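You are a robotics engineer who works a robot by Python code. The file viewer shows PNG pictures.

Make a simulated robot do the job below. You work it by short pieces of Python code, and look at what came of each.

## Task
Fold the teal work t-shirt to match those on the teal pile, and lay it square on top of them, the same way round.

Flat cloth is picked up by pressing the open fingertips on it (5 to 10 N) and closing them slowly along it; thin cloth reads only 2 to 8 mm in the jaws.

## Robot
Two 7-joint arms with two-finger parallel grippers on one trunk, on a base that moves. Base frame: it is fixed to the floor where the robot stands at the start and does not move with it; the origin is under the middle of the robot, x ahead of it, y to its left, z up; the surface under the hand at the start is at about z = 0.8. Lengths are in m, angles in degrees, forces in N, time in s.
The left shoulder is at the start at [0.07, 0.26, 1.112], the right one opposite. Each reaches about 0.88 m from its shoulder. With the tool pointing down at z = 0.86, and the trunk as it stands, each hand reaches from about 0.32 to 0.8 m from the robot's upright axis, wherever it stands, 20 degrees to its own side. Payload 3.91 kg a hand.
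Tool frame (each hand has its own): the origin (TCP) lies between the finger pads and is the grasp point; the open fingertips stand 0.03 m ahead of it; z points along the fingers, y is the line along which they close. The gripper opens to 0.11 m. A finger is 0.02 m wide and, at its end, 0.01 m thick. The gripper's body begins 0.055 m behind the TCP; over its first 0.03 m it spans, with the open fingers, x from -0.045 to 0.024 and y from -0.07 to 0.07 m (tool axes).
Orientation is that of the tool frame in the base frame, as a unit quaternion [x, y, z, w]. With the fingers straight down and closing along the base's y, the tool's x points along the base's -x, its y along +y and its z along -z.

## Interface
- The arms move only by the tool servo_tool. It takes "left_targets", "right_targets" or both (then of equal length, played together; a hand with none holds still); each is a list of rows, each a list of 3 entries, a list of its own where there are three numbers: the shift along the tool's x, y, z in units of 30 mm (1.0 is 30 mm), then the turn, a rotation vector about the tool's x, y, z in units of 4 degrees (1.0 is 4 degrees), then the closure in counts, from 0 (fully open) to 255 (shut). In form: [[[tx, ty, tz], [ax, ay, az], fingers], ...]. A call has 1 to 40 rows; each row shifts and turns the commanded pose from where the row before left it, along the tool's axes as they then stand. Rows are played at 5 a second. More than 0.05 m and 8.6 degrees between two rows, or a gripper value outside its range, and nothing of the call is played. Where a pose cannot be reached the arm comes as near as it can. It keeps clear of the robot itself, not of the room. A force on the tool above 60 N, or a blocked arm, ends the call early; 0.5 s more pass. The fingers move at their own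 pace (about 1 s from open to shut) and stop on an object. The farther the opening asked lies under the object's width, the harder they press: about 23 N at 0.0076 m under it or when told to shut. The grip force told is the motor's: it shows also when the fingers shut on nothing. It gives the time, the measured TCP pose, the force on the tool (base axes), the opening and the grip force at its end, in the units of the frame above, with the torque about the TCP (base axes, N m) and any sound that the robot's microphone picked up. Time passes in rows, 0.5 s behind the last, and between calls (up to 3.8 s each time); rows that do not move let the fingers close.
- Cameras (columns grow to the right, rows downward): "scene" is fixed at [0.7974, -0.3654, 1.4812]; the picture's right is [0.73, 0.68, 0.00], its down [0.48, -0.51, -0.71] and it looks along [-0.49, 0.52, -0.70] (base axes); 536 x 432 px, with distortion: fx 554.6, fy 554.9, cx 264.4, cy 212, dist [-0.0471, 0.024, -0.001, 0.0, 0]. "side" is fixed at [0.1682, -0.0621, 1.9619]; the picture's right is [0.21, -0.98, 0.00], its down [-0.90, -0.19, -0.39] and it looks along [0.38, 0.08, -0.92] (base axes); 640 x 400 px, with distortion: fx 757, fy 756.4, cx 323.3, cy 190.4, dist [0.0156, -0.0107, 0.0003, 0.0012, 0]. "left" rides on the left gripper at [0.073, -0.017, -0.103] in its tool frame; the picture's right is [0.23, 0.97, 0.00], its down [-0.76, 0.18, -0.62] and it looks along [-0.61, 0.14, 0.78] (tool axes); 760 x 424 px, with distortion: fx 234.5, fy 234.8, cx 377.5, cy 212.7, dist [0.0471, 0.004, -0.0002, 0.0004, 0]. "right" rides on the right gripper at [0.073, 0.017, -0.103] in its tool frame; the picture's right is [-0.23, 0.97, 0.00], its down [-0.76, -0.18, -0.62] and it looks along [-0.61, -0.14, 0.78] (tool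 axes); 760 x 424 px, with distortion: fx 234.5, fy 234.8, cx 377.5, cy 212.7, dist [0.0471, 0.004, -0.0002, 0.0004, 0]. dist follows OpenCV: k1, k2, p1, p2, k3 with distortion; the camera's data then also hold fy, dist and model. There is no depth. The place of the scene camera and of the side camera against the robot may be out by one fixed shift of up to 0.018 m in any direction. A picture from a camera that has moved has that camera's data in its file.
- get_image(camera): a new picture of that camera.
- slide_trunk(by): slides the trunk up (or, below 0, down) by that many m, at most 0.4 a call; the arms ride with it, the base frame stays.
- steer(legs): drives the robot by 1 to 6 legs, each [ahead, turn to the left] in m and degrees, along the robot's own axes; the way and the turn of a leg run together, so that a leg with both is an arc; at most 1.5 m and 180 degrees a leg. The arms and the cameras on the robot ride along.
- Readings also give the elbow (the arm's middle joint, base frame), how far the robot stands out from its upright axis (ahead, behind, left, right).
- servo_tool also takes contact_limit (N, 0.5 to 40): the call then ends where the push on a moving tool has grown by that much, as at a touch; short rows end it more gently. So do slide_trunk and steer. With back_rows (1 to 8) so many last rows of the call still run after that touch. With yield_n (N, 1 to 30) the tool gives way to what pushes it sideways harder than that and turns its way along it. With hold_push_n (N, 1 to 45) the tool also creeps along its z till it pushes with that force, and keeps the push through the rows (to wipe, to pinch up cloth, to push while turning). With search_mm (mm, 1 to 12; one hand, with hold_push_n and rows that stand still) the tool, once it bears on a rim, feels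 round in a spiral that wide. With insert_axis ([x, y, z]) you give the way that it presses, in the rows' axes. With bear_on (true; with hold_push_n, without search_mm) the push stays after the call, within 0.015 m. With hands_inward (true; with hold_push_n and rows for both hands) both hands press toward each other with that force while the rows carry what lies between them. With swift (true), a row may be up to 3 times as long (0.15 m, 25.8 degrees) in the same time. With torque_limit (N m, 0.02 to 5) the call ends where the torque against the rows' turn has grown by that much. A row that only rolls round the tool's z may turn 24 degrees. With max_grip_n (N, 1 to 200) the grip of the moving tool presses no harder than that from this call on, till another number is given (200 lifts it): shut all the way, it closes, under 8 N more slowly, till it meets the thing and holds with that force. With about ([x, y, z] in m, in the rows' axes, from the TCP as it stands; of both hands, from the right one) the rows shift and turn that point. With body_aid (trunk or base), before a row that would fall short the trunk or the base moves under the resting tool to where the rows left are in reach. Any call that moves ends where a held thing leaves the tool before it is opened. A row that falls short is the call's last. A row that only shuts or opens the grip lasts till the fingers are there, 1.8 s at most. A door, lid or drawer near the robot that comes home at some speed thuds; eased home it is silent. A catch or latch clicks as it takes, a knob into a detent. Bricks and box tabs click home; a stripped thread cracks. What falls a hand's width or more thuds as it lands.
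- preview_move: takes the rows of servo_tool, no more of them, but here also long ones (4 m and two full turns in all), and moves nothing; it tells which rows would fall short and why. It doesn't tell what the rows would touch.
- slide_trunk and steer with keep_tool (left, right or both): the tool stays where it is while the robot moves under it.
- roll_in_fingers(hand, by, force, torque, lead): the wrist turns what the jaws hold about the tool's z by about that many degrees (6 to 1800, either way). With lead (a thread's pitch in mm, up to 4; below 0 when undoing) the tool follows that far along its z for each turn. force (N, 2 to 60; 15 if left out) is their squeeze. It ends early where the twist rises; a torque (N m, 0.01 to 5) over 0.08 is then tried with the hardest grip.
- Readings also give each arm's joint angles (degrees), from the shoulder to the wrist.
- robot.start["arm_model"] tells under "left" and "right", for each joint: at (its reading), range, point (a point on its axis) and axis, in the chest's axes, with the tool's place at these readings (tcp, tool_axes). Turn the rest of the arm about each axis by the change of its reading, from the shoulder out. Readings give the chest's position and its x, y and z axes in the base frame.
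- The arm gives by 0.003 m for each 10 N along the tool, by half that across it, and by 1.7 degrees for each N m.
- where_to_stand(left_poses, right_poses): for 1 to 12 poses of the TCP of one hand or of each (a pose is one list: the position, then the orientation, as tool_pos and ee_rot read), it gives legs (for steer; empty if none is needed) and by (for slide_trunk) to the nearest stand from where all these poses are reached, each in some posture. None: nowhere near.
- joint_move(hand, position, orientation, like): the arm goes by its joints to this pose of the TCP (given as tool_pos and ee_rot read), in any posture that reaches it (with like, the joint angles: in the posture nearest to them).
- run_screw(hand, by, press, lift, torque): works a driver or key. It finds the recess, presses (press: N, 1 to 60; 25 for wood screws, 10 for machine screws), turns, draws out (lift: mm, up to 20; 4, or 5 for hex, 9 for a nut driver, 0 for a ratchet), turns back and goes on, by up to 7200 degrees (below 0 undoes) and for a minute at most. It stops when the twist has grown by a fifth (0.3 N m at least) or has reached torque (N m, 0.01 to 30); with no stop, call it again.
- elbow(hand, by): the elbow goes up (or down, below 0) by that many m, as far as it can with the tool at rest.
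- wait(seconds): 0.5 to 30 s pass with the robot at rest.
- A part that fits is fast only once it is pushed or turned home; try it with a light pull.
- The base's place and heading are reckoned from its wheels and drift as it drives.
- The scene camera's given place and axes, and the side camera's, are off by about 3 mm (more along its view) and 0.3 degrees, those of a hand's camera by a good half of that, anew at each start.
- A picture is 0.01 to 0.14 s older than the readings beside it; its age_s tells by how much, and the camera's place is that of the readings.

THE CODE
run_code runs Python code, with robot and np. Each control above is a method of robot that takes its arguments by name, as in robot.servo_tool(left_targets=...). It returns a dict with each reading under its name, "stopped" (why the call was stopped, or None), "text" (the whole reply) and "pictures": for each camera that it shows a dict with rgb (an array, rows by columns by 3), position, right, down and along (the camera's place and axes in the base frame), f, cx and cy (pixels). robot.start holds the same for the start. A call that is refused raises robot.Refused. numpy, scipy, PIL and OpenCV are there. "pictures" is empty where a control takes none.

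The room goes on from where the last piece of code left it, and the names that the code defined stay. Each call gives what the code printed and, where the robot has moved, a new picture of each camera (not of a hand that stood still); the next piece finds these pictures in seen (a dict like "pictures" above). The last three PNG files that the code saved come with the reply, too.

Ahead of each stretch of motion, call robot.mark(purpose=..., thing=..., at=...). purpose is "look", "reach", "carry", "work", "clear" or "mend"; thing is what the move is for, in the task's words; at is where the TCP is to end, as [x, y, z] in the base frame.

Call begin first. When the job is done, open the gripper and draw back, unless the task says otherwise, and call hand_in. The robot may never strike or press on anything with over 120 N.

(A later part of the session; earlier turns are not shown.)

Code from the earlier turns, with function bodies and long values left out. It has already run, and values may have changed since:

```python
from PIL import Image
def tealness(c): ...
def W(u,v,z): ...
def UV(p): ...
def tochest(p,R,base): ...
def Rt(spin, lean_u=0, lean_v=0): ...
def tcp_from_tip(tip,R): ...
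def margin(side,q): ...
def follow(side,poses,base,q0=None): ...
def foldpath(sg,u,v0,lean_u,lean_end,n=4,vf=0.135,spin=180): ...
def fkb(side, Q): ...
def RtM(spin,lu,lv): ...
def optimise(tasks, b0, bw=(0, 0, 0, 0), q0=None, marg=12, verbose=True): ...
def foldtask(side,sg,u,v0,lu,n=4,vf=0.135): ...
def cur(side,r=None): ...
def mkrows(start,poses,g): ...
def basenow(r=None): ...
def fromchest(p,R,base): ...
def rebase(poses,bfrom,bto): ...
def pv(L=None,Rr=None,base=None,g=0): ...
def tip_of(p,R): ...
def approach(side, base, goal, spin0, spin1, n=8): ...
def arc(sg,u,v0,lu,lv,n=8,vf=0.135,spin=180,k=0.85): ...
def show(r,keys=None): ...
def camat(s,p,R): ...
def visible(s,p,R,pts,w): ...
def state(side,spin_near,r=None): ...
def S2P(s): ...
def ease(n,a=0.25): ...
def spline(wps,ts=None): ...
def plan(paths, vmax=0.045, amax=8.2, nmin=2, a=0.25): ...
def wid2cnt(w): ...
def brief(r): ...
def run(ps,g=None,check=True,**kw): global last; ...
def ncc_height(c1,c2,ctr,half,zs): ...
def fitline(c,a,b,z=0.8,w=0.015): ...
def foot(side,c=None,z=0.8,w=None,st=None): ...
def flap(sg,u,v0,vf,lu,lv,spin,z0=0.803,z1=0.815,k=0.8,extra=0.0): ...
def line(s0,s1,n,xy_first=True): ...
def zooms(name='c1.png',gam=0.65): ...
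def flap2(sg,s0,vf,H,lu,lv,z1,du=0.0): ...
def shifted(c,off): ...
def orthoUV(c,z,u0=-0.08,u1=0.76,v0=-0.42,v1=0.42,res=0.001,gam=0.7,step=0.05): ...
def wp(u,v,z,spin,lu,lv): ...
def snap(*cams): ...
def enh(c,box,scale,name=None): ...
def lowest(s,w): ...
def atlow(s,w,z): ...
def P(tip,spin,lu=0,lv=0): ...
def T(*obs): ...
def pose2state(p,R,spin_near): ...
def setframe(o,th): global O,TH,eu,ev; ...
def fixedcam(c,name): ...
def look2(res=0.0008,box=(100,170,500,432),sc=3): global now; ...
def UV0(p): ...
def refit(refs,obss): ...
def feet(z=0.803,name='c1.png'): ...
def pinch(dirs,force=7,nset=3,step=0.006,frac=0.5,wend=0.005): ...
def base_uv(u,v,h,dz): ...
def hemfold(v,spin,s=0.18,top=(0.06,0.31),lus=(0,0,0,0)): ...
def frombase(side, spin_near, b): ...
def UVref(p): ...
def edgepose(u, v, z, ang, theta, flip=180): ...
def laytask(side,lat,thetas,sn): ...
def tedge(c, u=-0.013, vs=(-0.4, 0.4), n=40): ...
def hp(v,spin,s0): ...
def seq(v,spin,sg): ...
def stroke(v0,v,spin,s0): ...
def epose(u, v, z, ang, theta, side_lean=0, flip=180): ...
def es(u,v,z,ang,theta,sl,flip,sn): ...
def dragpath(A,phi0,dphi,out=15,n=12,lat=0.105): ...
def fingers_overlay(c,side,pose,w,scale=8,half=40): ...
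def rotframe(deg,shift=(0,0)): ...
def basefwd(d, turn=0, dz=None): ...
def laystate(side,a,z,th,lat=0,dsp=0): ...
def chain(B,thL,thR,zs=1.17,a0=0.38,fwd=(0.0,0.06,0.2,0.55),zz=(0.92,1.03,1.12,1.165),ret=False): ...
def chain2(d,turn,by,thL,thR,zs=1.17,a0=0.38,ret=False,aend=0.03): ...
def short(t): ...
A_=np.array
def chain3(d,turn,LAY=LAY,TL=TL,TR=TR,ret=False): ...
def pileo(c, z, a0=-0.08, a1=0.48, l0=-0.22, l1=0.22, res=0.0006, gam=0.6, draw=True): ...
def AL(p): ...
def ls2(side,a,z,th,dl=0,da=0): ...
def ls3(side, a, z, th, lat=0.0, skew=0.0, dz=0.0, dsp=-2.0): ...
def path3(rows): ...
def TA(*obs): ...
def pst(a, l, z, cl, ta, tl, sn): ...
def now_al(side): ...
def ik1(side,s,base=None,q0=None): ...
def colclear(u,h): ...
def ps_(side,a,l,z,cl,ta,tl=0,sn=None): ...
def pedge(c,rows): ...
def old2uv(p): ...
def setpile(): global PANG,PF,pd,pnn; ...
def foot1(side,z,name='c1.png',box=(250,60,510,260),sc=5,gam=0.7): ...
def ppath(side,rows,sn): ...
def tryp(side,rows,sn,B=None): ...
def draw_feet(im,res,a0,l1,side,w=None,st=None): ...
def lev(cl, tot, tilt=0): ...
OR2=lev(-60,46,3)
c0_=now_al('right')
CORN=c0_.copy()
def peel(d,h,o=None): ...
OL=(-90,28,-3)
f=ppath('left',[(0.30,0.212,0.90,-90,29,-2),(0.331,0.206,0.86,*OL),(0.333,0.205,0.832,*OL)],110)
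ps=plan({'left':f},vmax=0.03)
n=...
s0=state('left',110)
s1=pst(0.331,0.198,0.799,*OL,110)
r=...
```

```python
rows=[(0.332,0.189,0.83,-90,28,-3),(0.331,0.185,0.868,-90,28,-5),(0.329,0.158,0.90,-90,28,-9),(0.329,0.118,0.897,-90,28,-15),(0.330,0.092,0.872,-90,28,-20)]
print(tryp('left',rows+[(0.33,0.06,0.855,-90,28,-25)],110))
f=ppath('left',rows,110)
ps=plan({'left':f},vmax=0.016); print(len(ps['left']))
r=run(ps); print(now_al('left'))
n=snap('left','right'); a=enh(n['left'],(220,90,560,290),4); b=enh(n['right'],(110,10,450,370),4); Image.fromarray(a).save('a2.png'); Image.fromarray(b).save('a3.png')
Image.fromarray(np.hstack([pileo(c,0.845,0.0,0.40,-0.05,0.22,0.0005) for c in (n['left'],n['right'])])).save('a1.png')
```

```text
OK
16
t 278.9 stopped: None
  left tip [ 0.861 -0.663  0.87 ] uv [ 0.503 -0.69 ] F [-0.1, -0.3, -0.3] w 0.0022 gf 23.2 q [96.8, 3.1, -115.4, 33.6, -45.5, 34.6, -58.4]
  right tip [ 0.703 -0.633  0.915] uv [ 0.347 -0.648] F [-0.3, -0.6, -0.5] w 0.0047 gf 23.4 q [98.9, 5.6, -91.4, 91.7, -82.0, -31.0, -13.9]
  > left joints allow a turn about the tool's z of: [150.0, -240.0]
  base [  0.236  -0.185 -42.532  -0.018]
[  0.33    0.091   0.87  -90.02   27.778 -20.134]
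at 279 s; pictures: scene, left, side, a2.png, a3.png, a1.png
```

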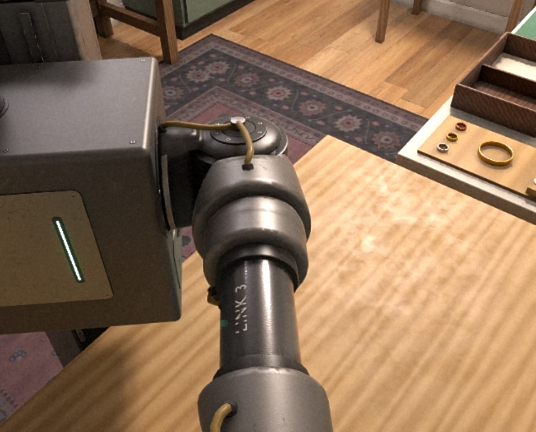

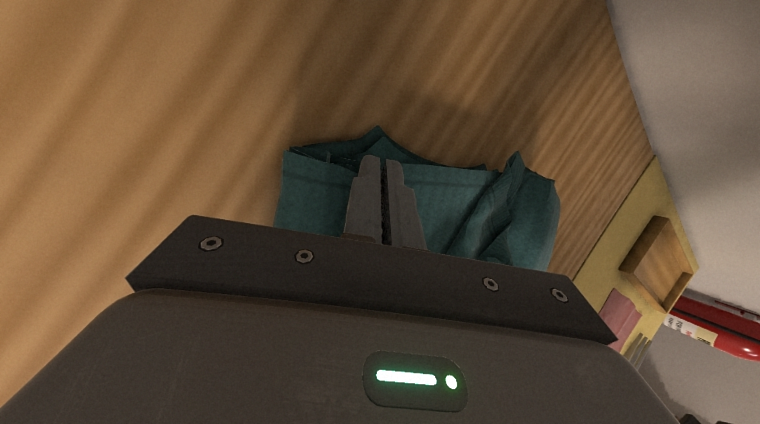

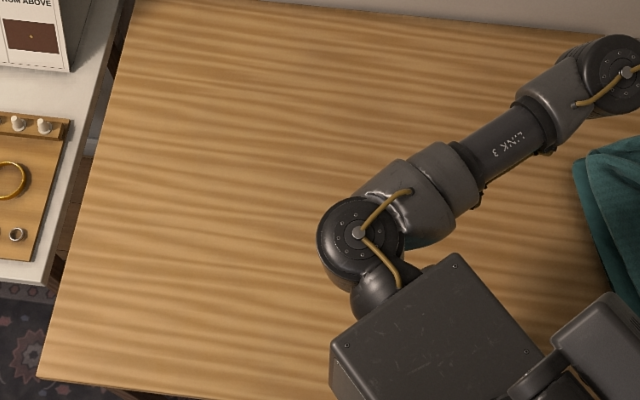

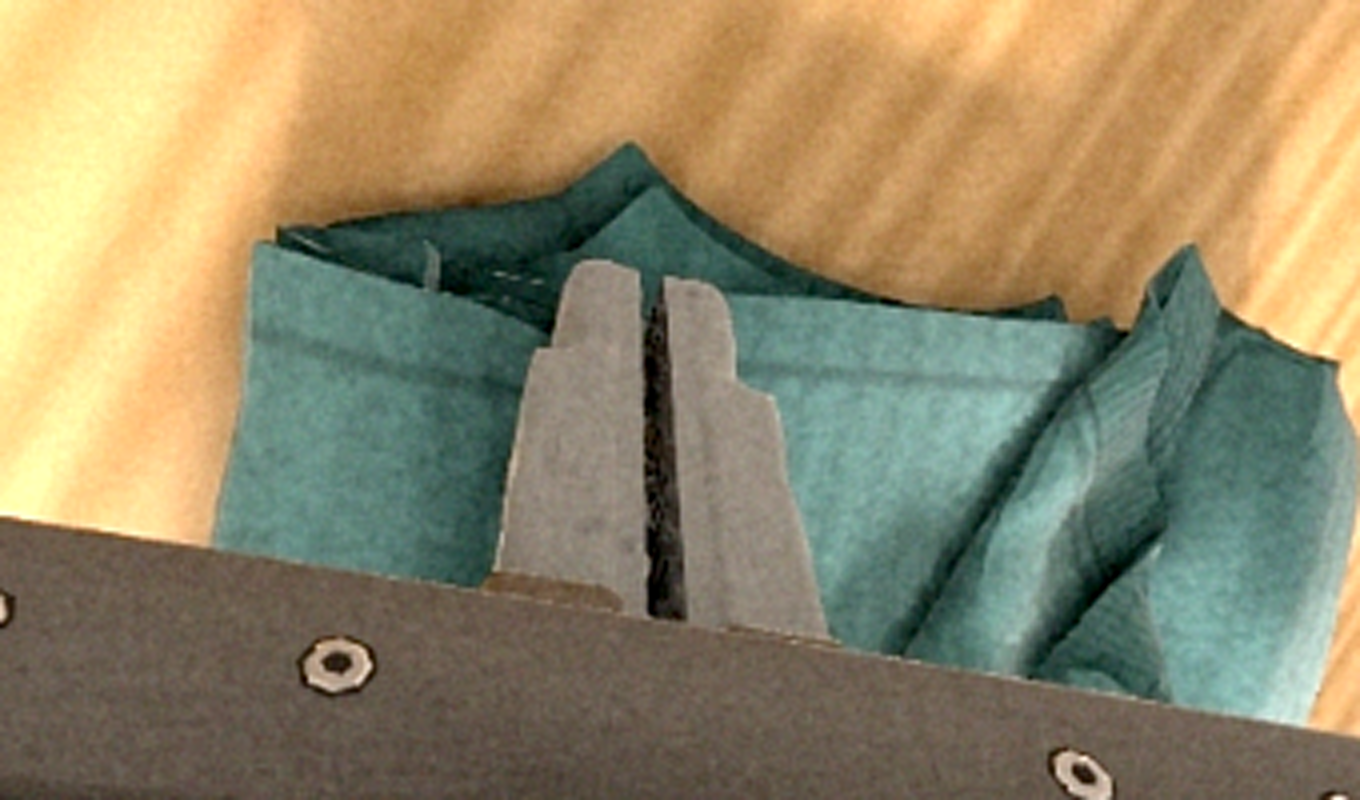

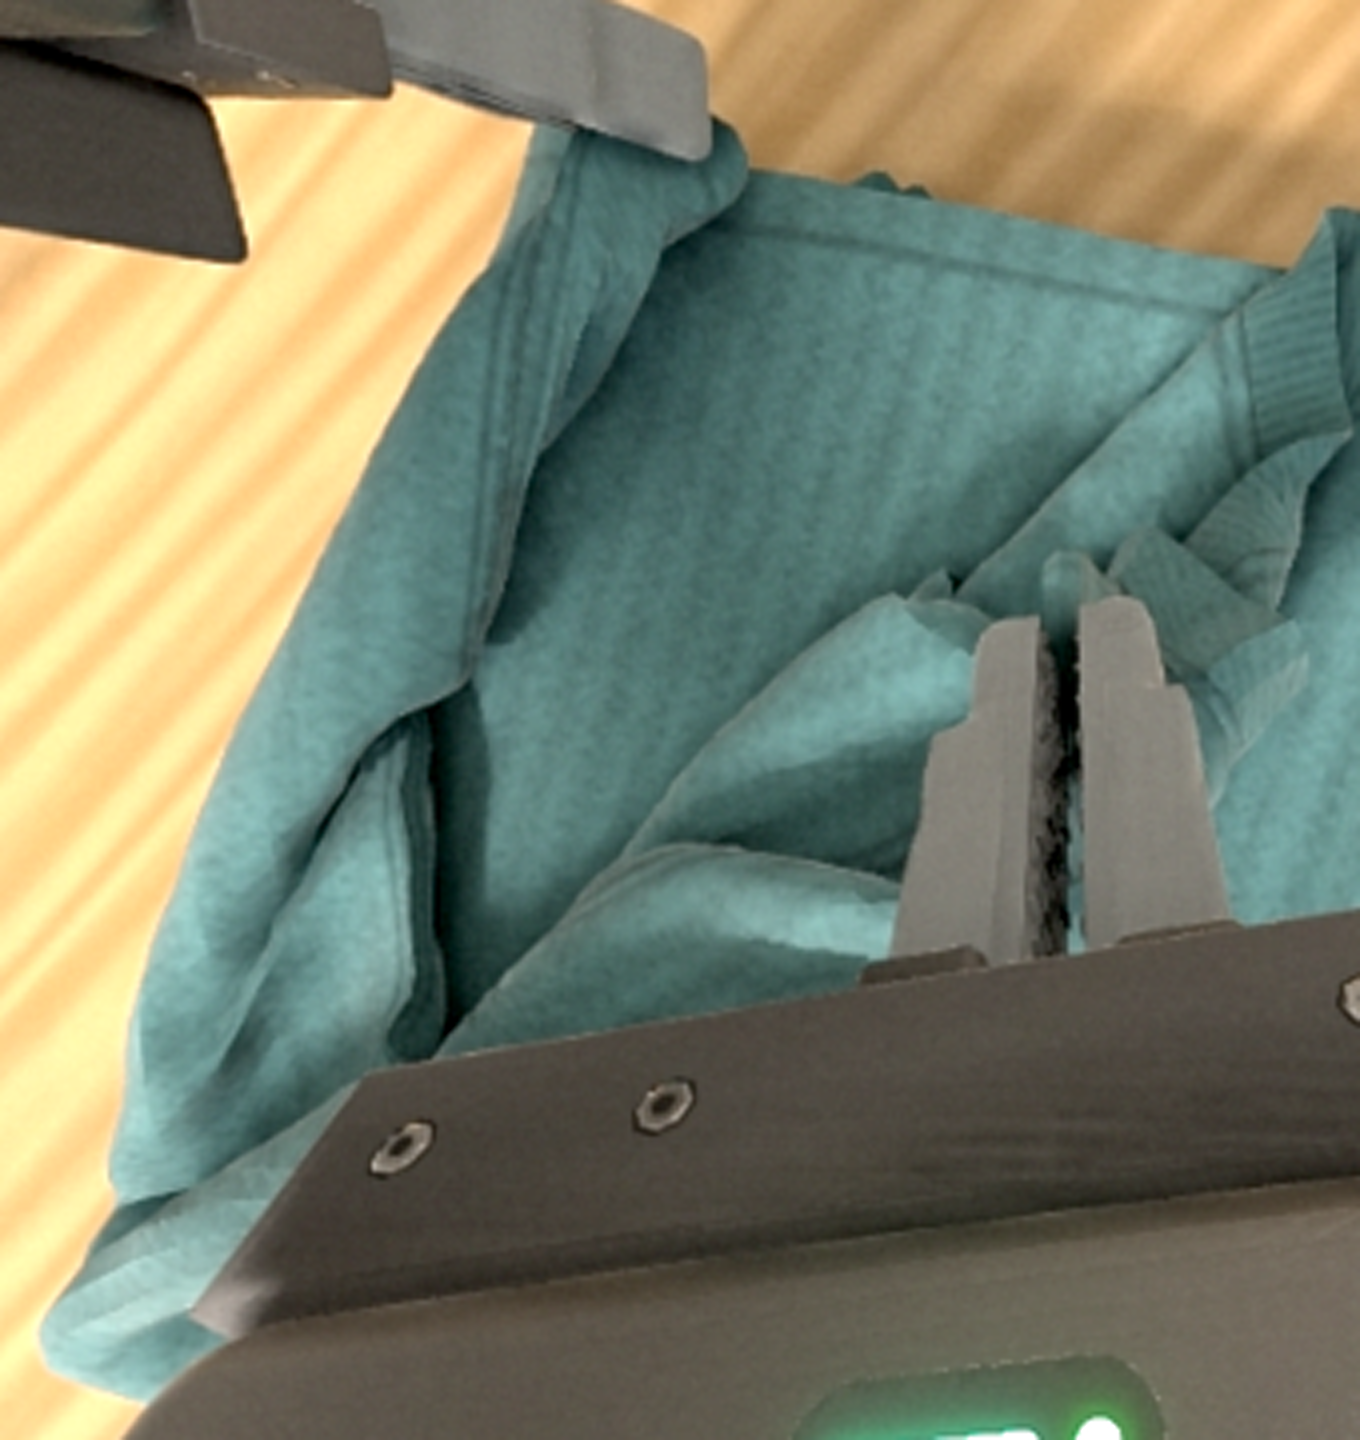

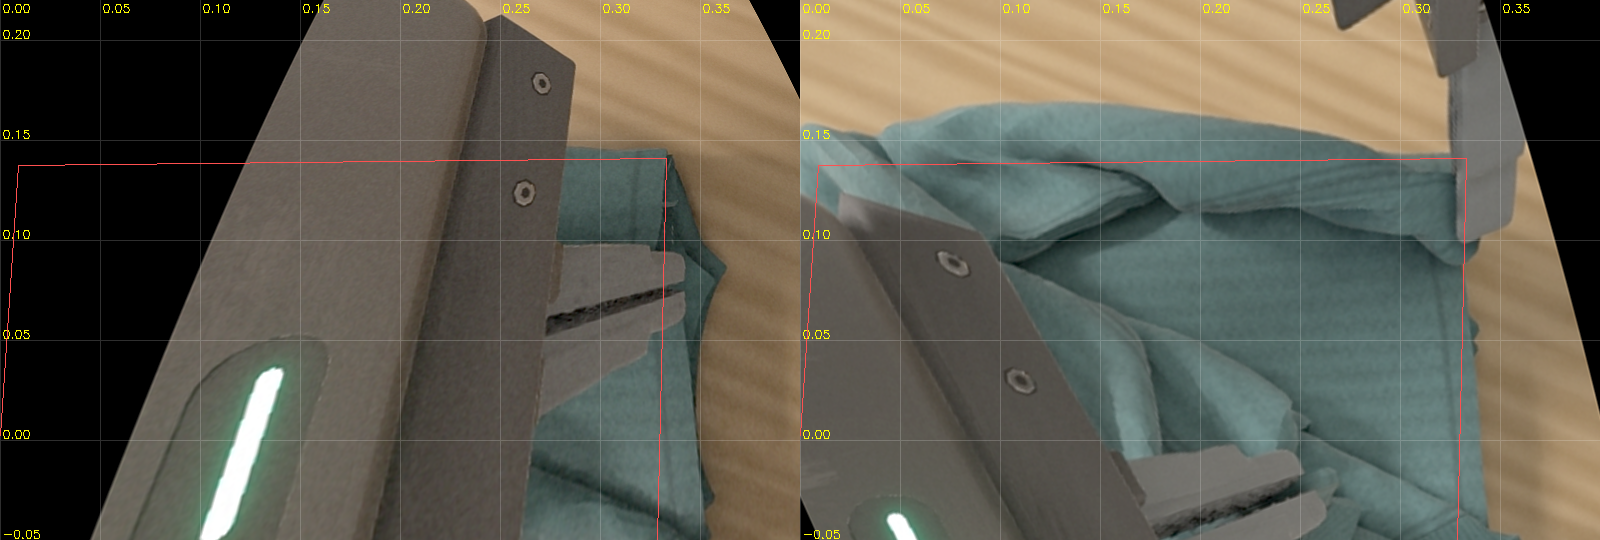

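```python
rows=[(0.338,0.082,0.864,-90,28,-13),(0.345,0.071,0.853,-90,28,-6)]
f=ppath('left',rows,110)
ps=plan({'left':f},vmax=0.009,amax=4); print(len(ps['left']))
r=run(ps); print(now_al('left'),lowest(state('left',110),0.003))
n=snap('left','right'); a=enh(n['left'],(220,90,560,290),4); b=enh(n['right'],(110,10,450,370),4); Image.fromarray(a).save('a2.png'); Image.fromarray(b).save('a3.png')
Image.fromarray(np.hstack([pileo(c,0.85,0.0,0.40,-0.05,0.22,0.0005) for c in (n['left'],n['right'])])).save('a1.png')
```

```text
6
t 280.7 stopped: None
  left tip [ 0.85  -0.685  0.852] uv [ 0.49  -0.711] F [0.4, -0.4, -0.2] w 0.0022 gf 22.9 q [97.4, -3.6, -120.1, 34.8, -47.3, 22.8, -57.8]
  right tip [ 0.703 -0.633  0.915] uv [ 0.347 -0.648] F [-0.7, -0.3, -0.5] w 0.0047 gf 23.3 q [98.9, 5.6, -91.4, 91.7, -82.0, -31.0, -13.9]
  > left joints allow a turn about the tool's z of: [140.0, -250.0]
  base [  0.236  -0.185 -42.532  -0.018]
[  0.345   0.071   0.852 -90.135  27.685  -5.958] 0.8466634940584781
at 281 s; pictures: scene, left, side, a2.png, a3.png, a1.png
```

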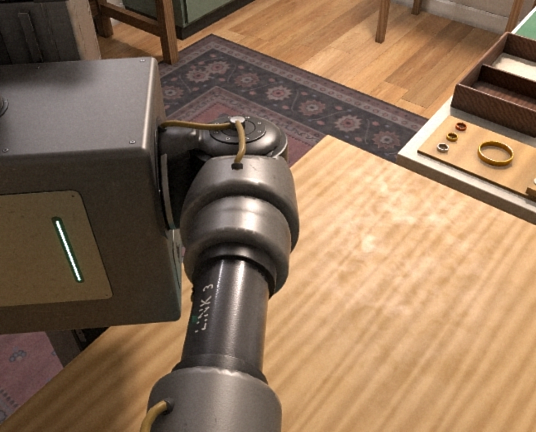

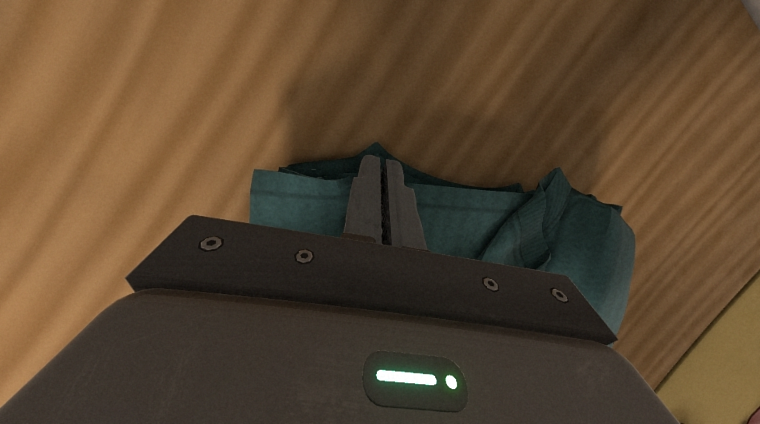

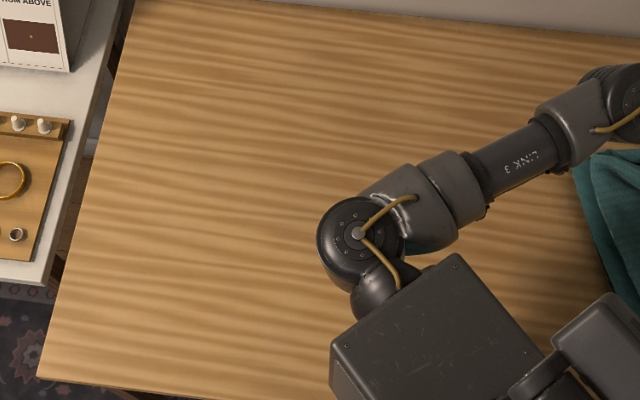

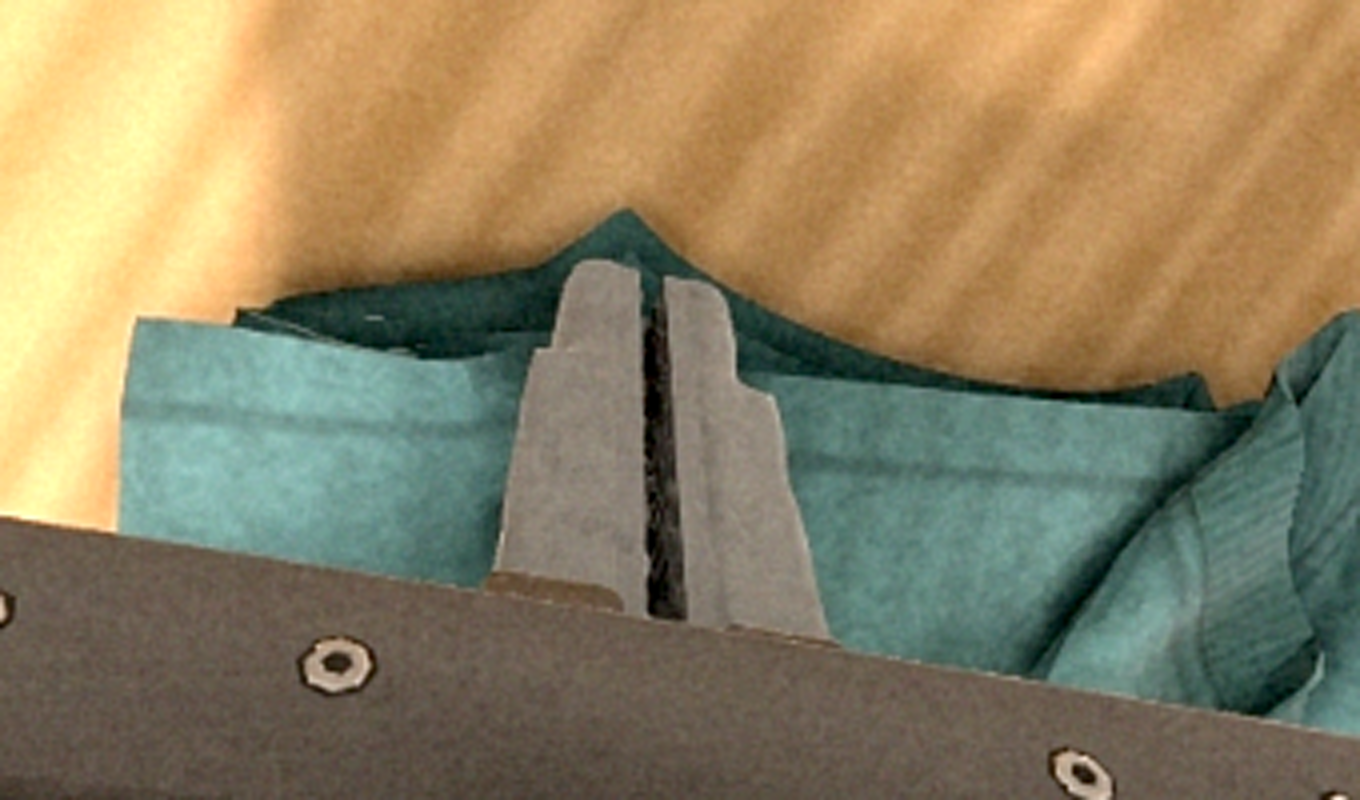

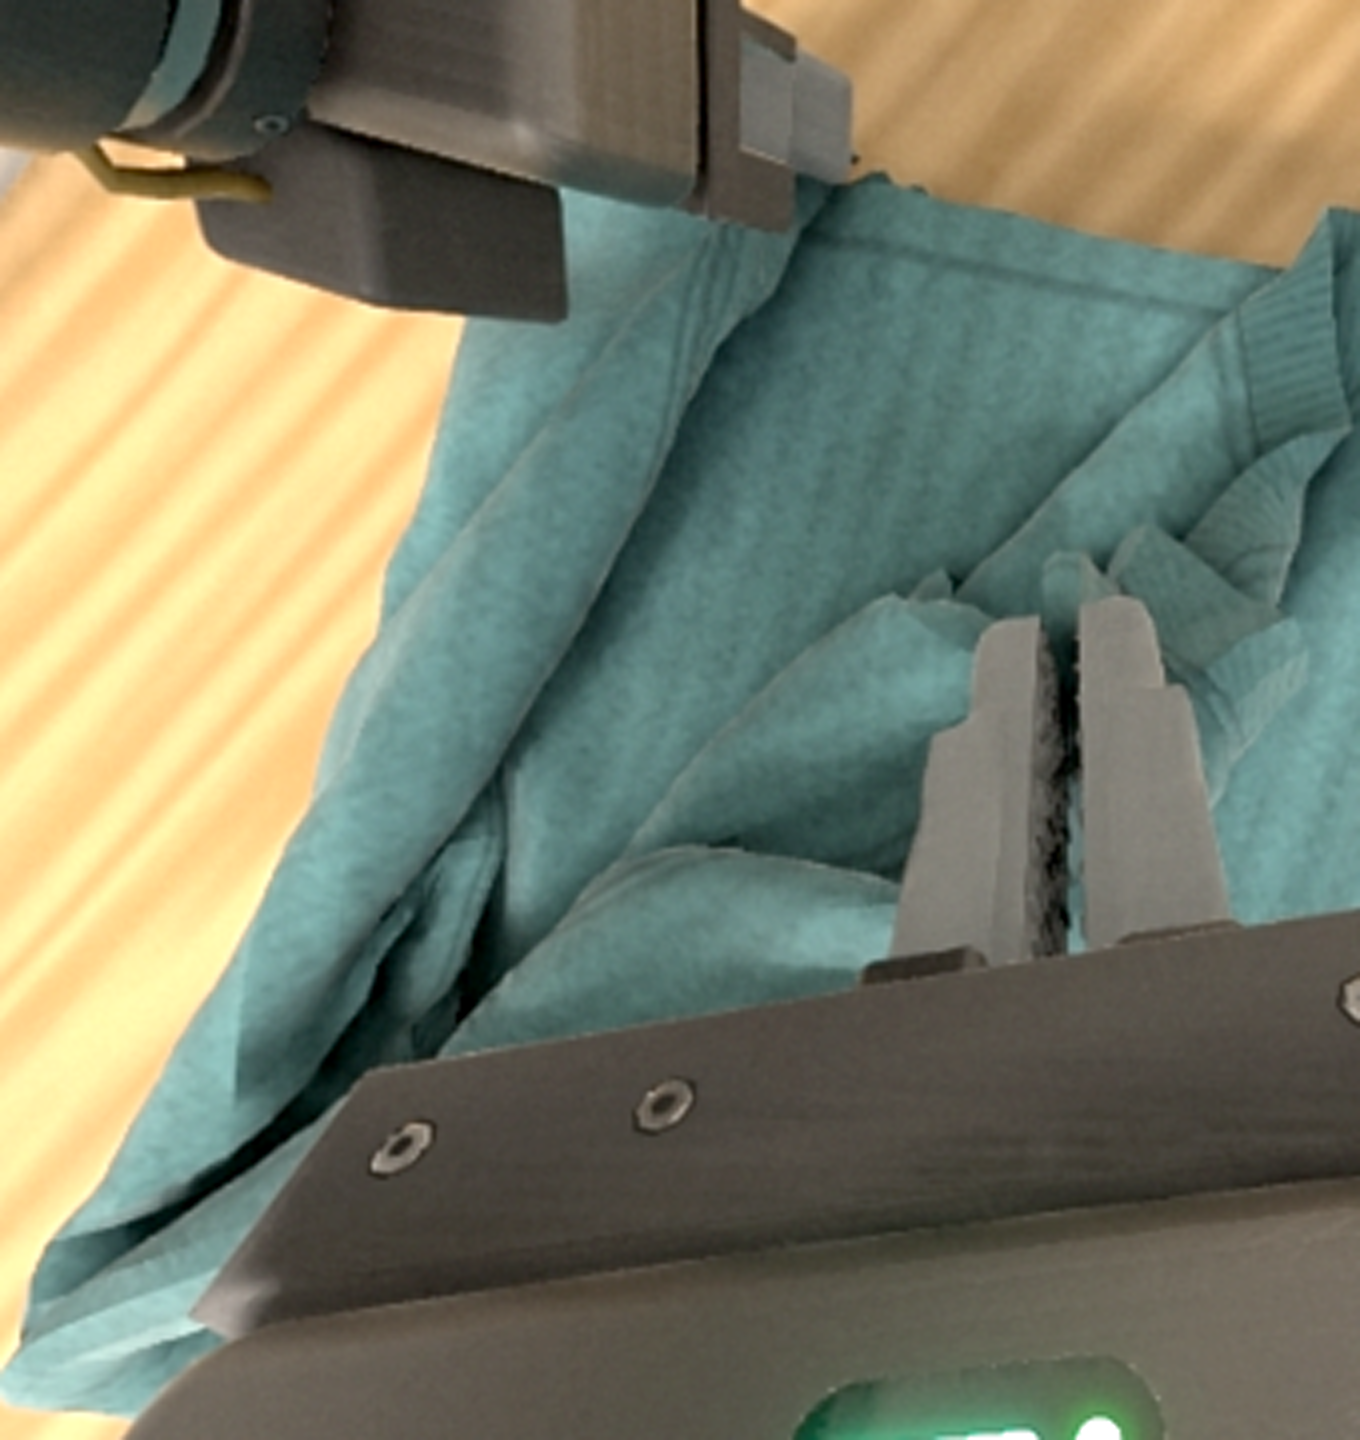

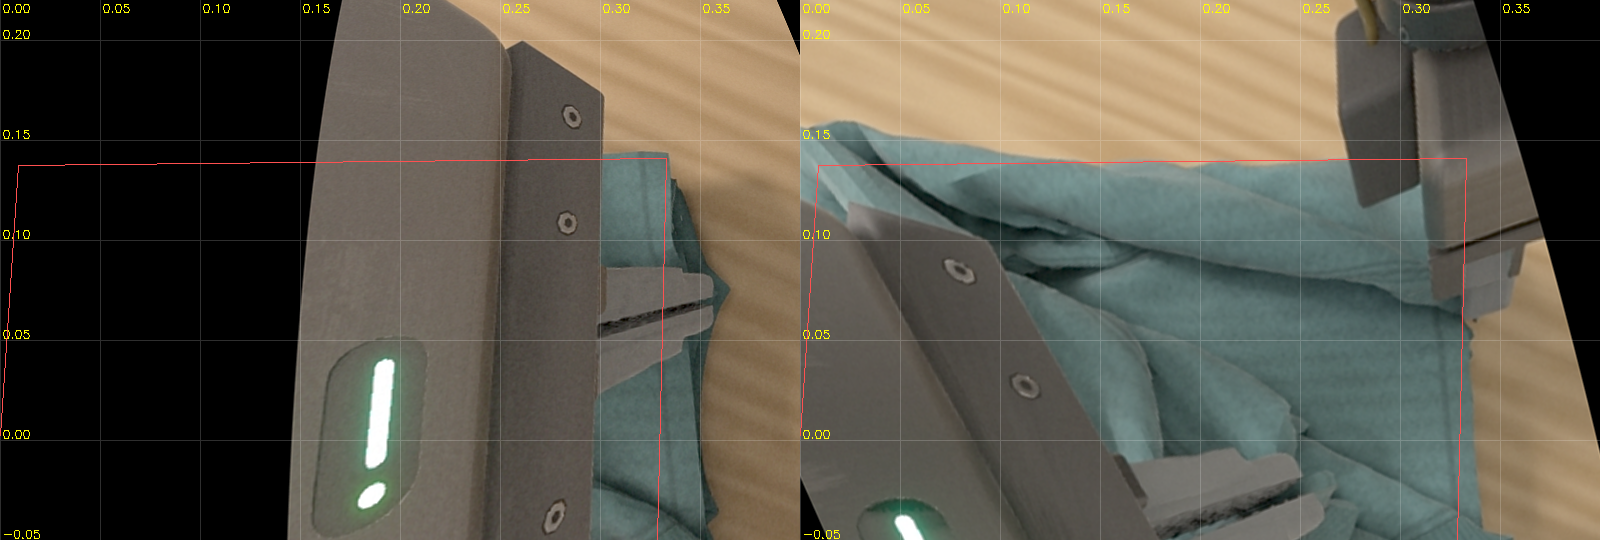

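```python
rows=[(0.342,0.069,0.8535,-90,28,-6),(0.340,0.066,0.854,-90,28,-6),(0.338,0.058,0.854,-90,28,-7),(0.337,0.047,0.8535,-90,28,-8),(0.337,0.036,0.853,-90,28,-10),(0.337,0.027,0.854,-90,28,-12),(0.338,0.025,0.868,-90,28,-13),(0.335,0.040,0.897,-90,28,-13),(0.322,0.075,0.925,-90,28,-10),(0.302,0.115,0.945,-90,29,-6),(0.280,0.155,0.957,-90,29,-3),(0.260,0.190,0.962,-90,30,-1),(0.246,0.212,0.963,-90,30,0),(0.242,0.218,0.963,-90,30,0)]
PL=[S2P(pst(*r,110)) for r in rows]; g=[wid2cnt(0.014)]*8+[wid2cnt(w) for w in (0.02,0.03,0.045,0.06,0.07,0.07)]
robot.mark(purpose='clear',thing='teal work t-shirt (far hem flap)',at=[float(x) for x in PL[-1][0]])
r=run({'left':PL},{'left':g})
if r:
    n=snap('left','right'); P30=n; enh(n['left'],(360,30,760,330),4,'a2.png'); enh(n['right'],(110,10,560,370),3,'a3.png')
    Image.fromarray(np.hstack([pileo(c,0.85,0.0,0.40,-0.18,0.22,0.0005) for c in (n['left'],n['right'])])).save('a1.png')
```

```text
t 284.0 stopped: None
  left tip [ 0.939 -0.529  0.963] uv [ 0.59  -0.561] F [0.2, -0.4, -0.3] w 0.0696 gf 0.1 q [112.6, 24.7, -114.2, 68.9, -55.2, 12.1, -62.0]
  right tip [ 0.703 -0.633  0.915] uv [ 0.347 -0.648] F [-0.4, -0.7, -0.7] w 0.0047 gf 22.9 q [98.9, 5.6, -91.4, 91.7, -82.0, -31.0, -13.9]
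  > left joints allow a turn about the tool's z of: [130.0, -250.0]
  base [  0.236  -0.185 -42.532  -0.018]
at 284 s; pictures: scene, left, side, a2.png, a3.png, a1.png
```

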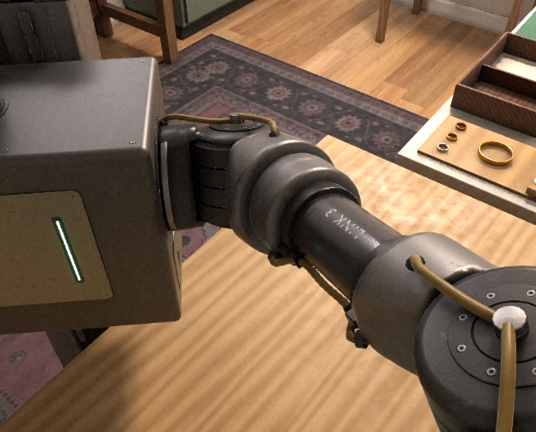

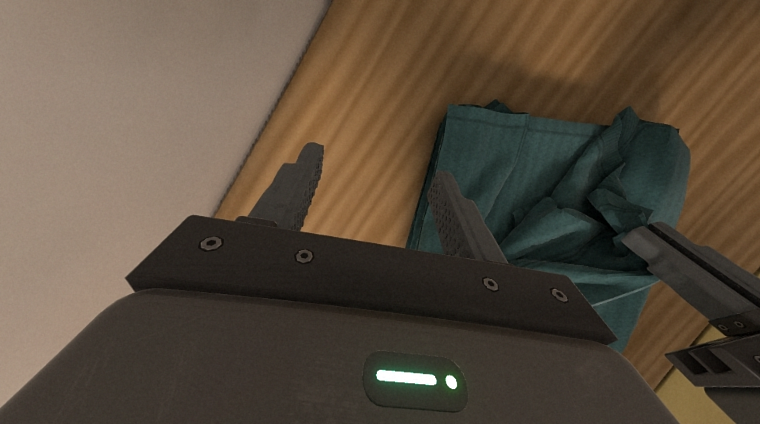

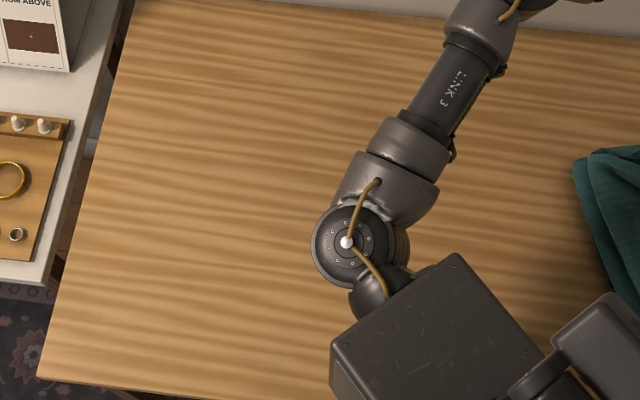

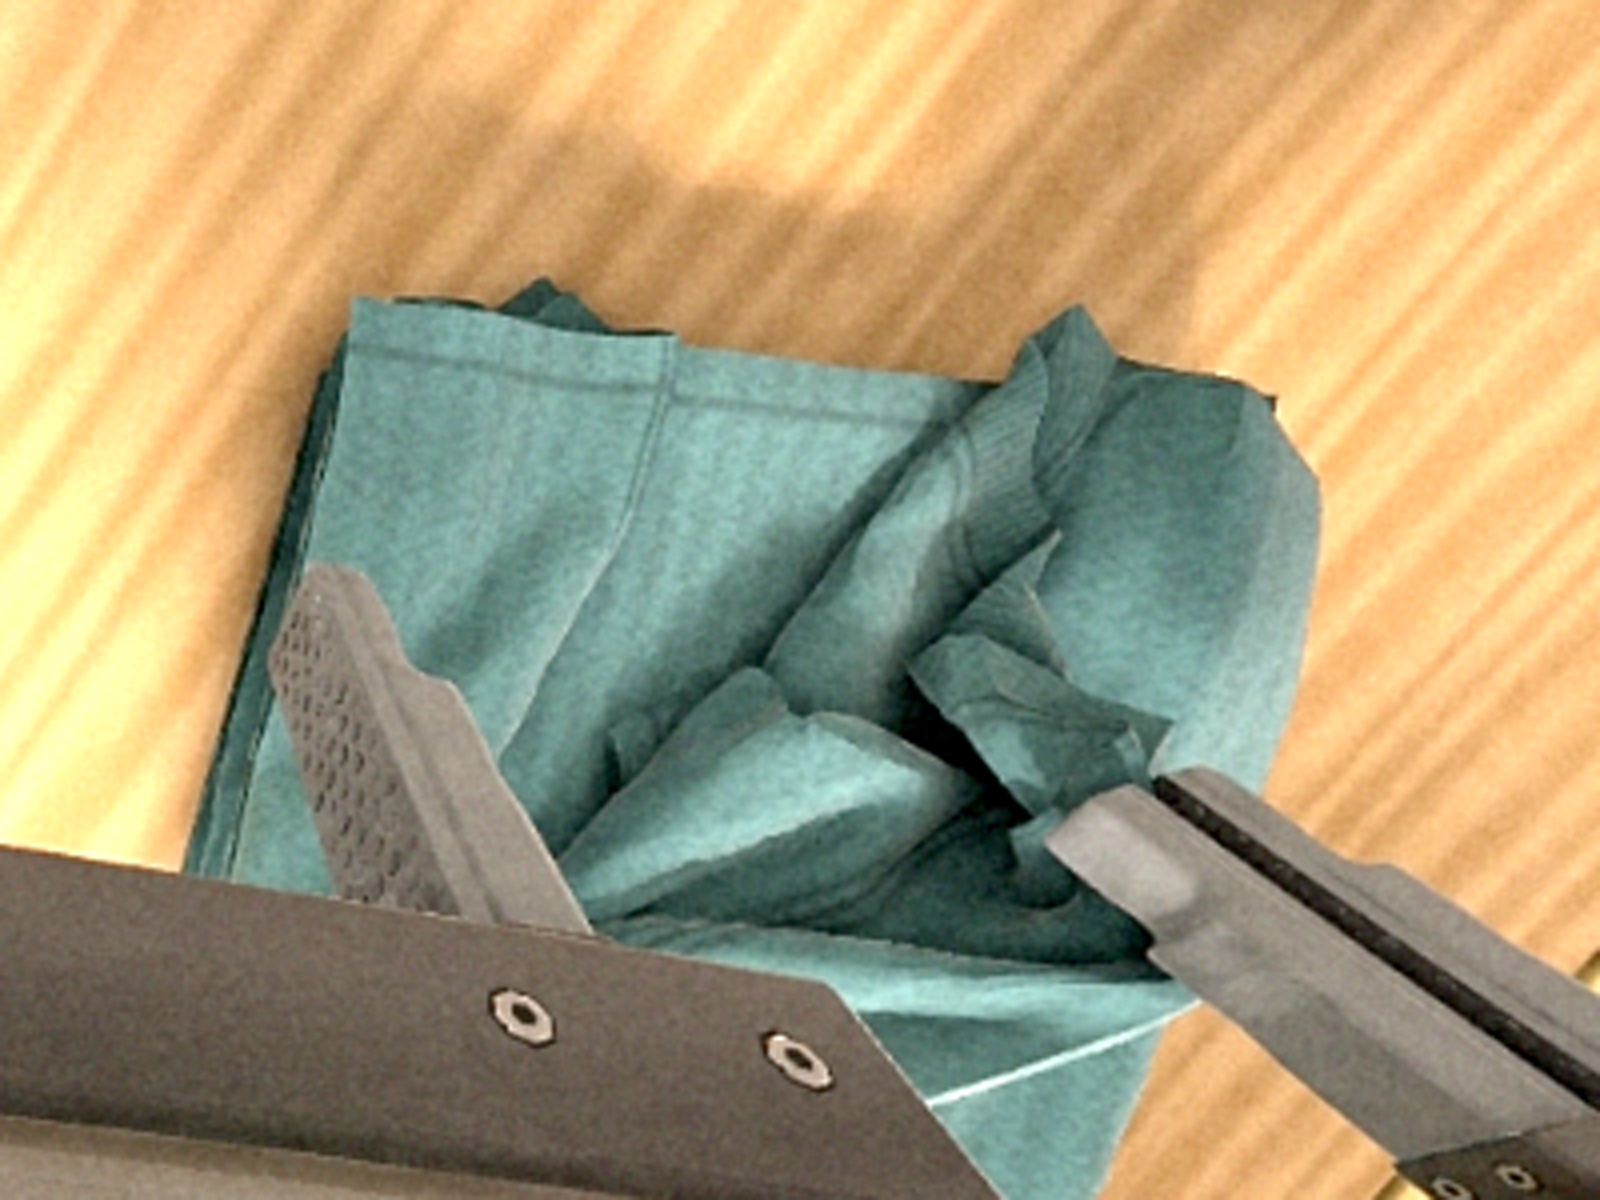

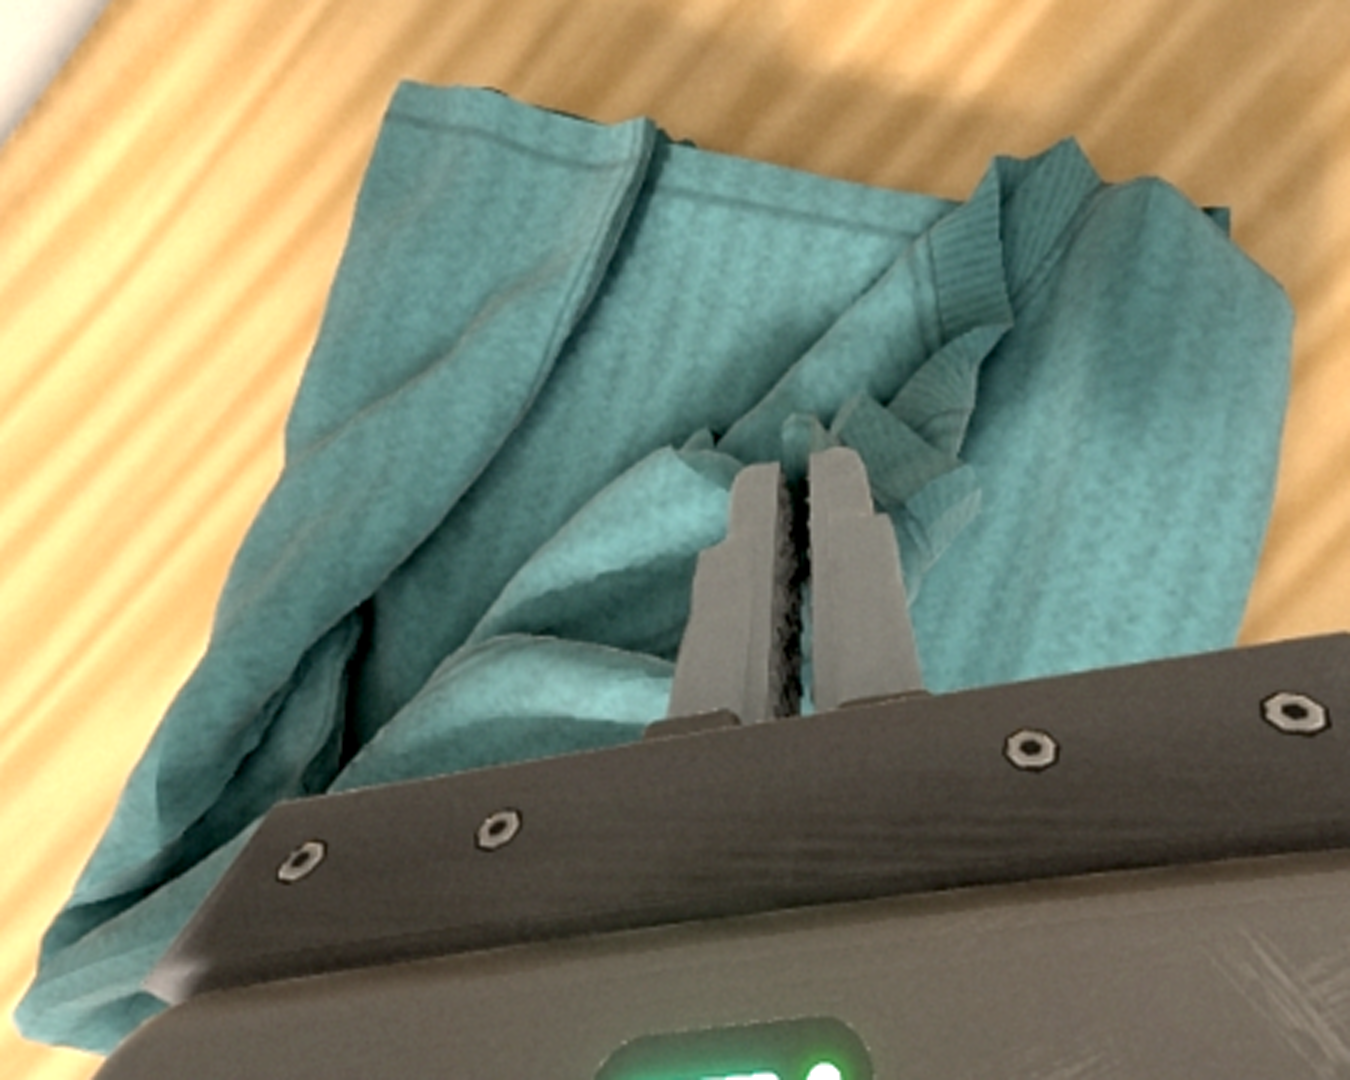

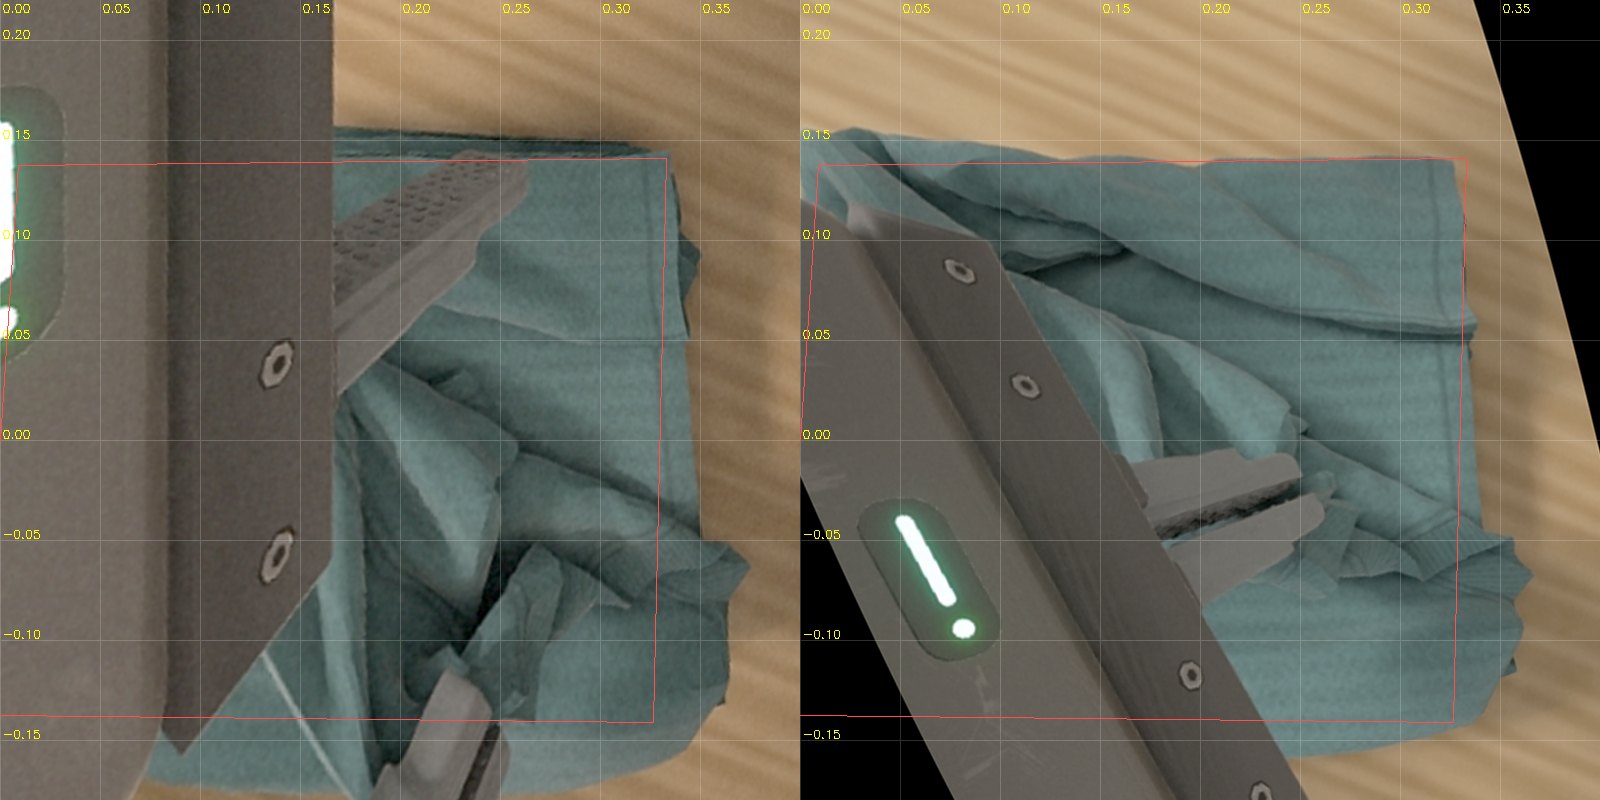

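```python
c0_=CORN.copy()
robot.mark(purpose='work',thing='teal work t-shirt (top corner laid back)',at=[float(x) for x in S2P(pst(0.322,0.122,0.856,*OR2,-220))[0]])
rows=[peel(0.13,0.092,(-60,39,23)),peel(0.085,0.095,(-60,41,24)),peel(0.04,0.075,(-60,42,24.5)),peel(0.008,0.046,(-60,43,25)),(0.322,0.119,0.873,-60,43,25)]
print(tryp('right',rows+[(0.321,0.126,0.856,-60,43,25)],-220))
f=ppath('right',rows,-220)
ps=plan({'right':f},vmax=0.018); print(len(ps['right']))
r=run(ps); print(now_al('right'))
n=snap('left','right'); enh(n['left'],(360,30,760,360),4,'a2.png')
Image.fromarray(np.hstack([pileo(c,0.85,0.0,0.40,-0.18,0.22,0.0005) for c in (n['left'],n['right'])])).save('a1.png')
```

```text
OK
16
t 287.9 stopped: None
  left tip [ 0.939 -0.528  0.963] uv [ 0.59  -0.561] F [0.0, -0.5, -0.2] w 0.0696 gf 0.1 q [112.6, 24.7, -114.2, 69.1, -55.2, 12.0, -61.9]
  right tip [ 0.883 -0.644  0.874] uv [ 0.526 -0.672] F [-1.0, -0.4, -0.3] w 0.0048 gf 22.9 q [90.2, -23.4, -98.1, 21.9, -51.1, -22.4, -58.5]
  > right joints allow a turn about the tool's z of: [250.0, -120.0]
  base [  0.236  -0.185 -42.532  -0.019]
[  0.322   0.119   0.874 -60.16   43.201  25.078]
at 288 s; pictures: scene, right, side, a2.png, a1.png
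```

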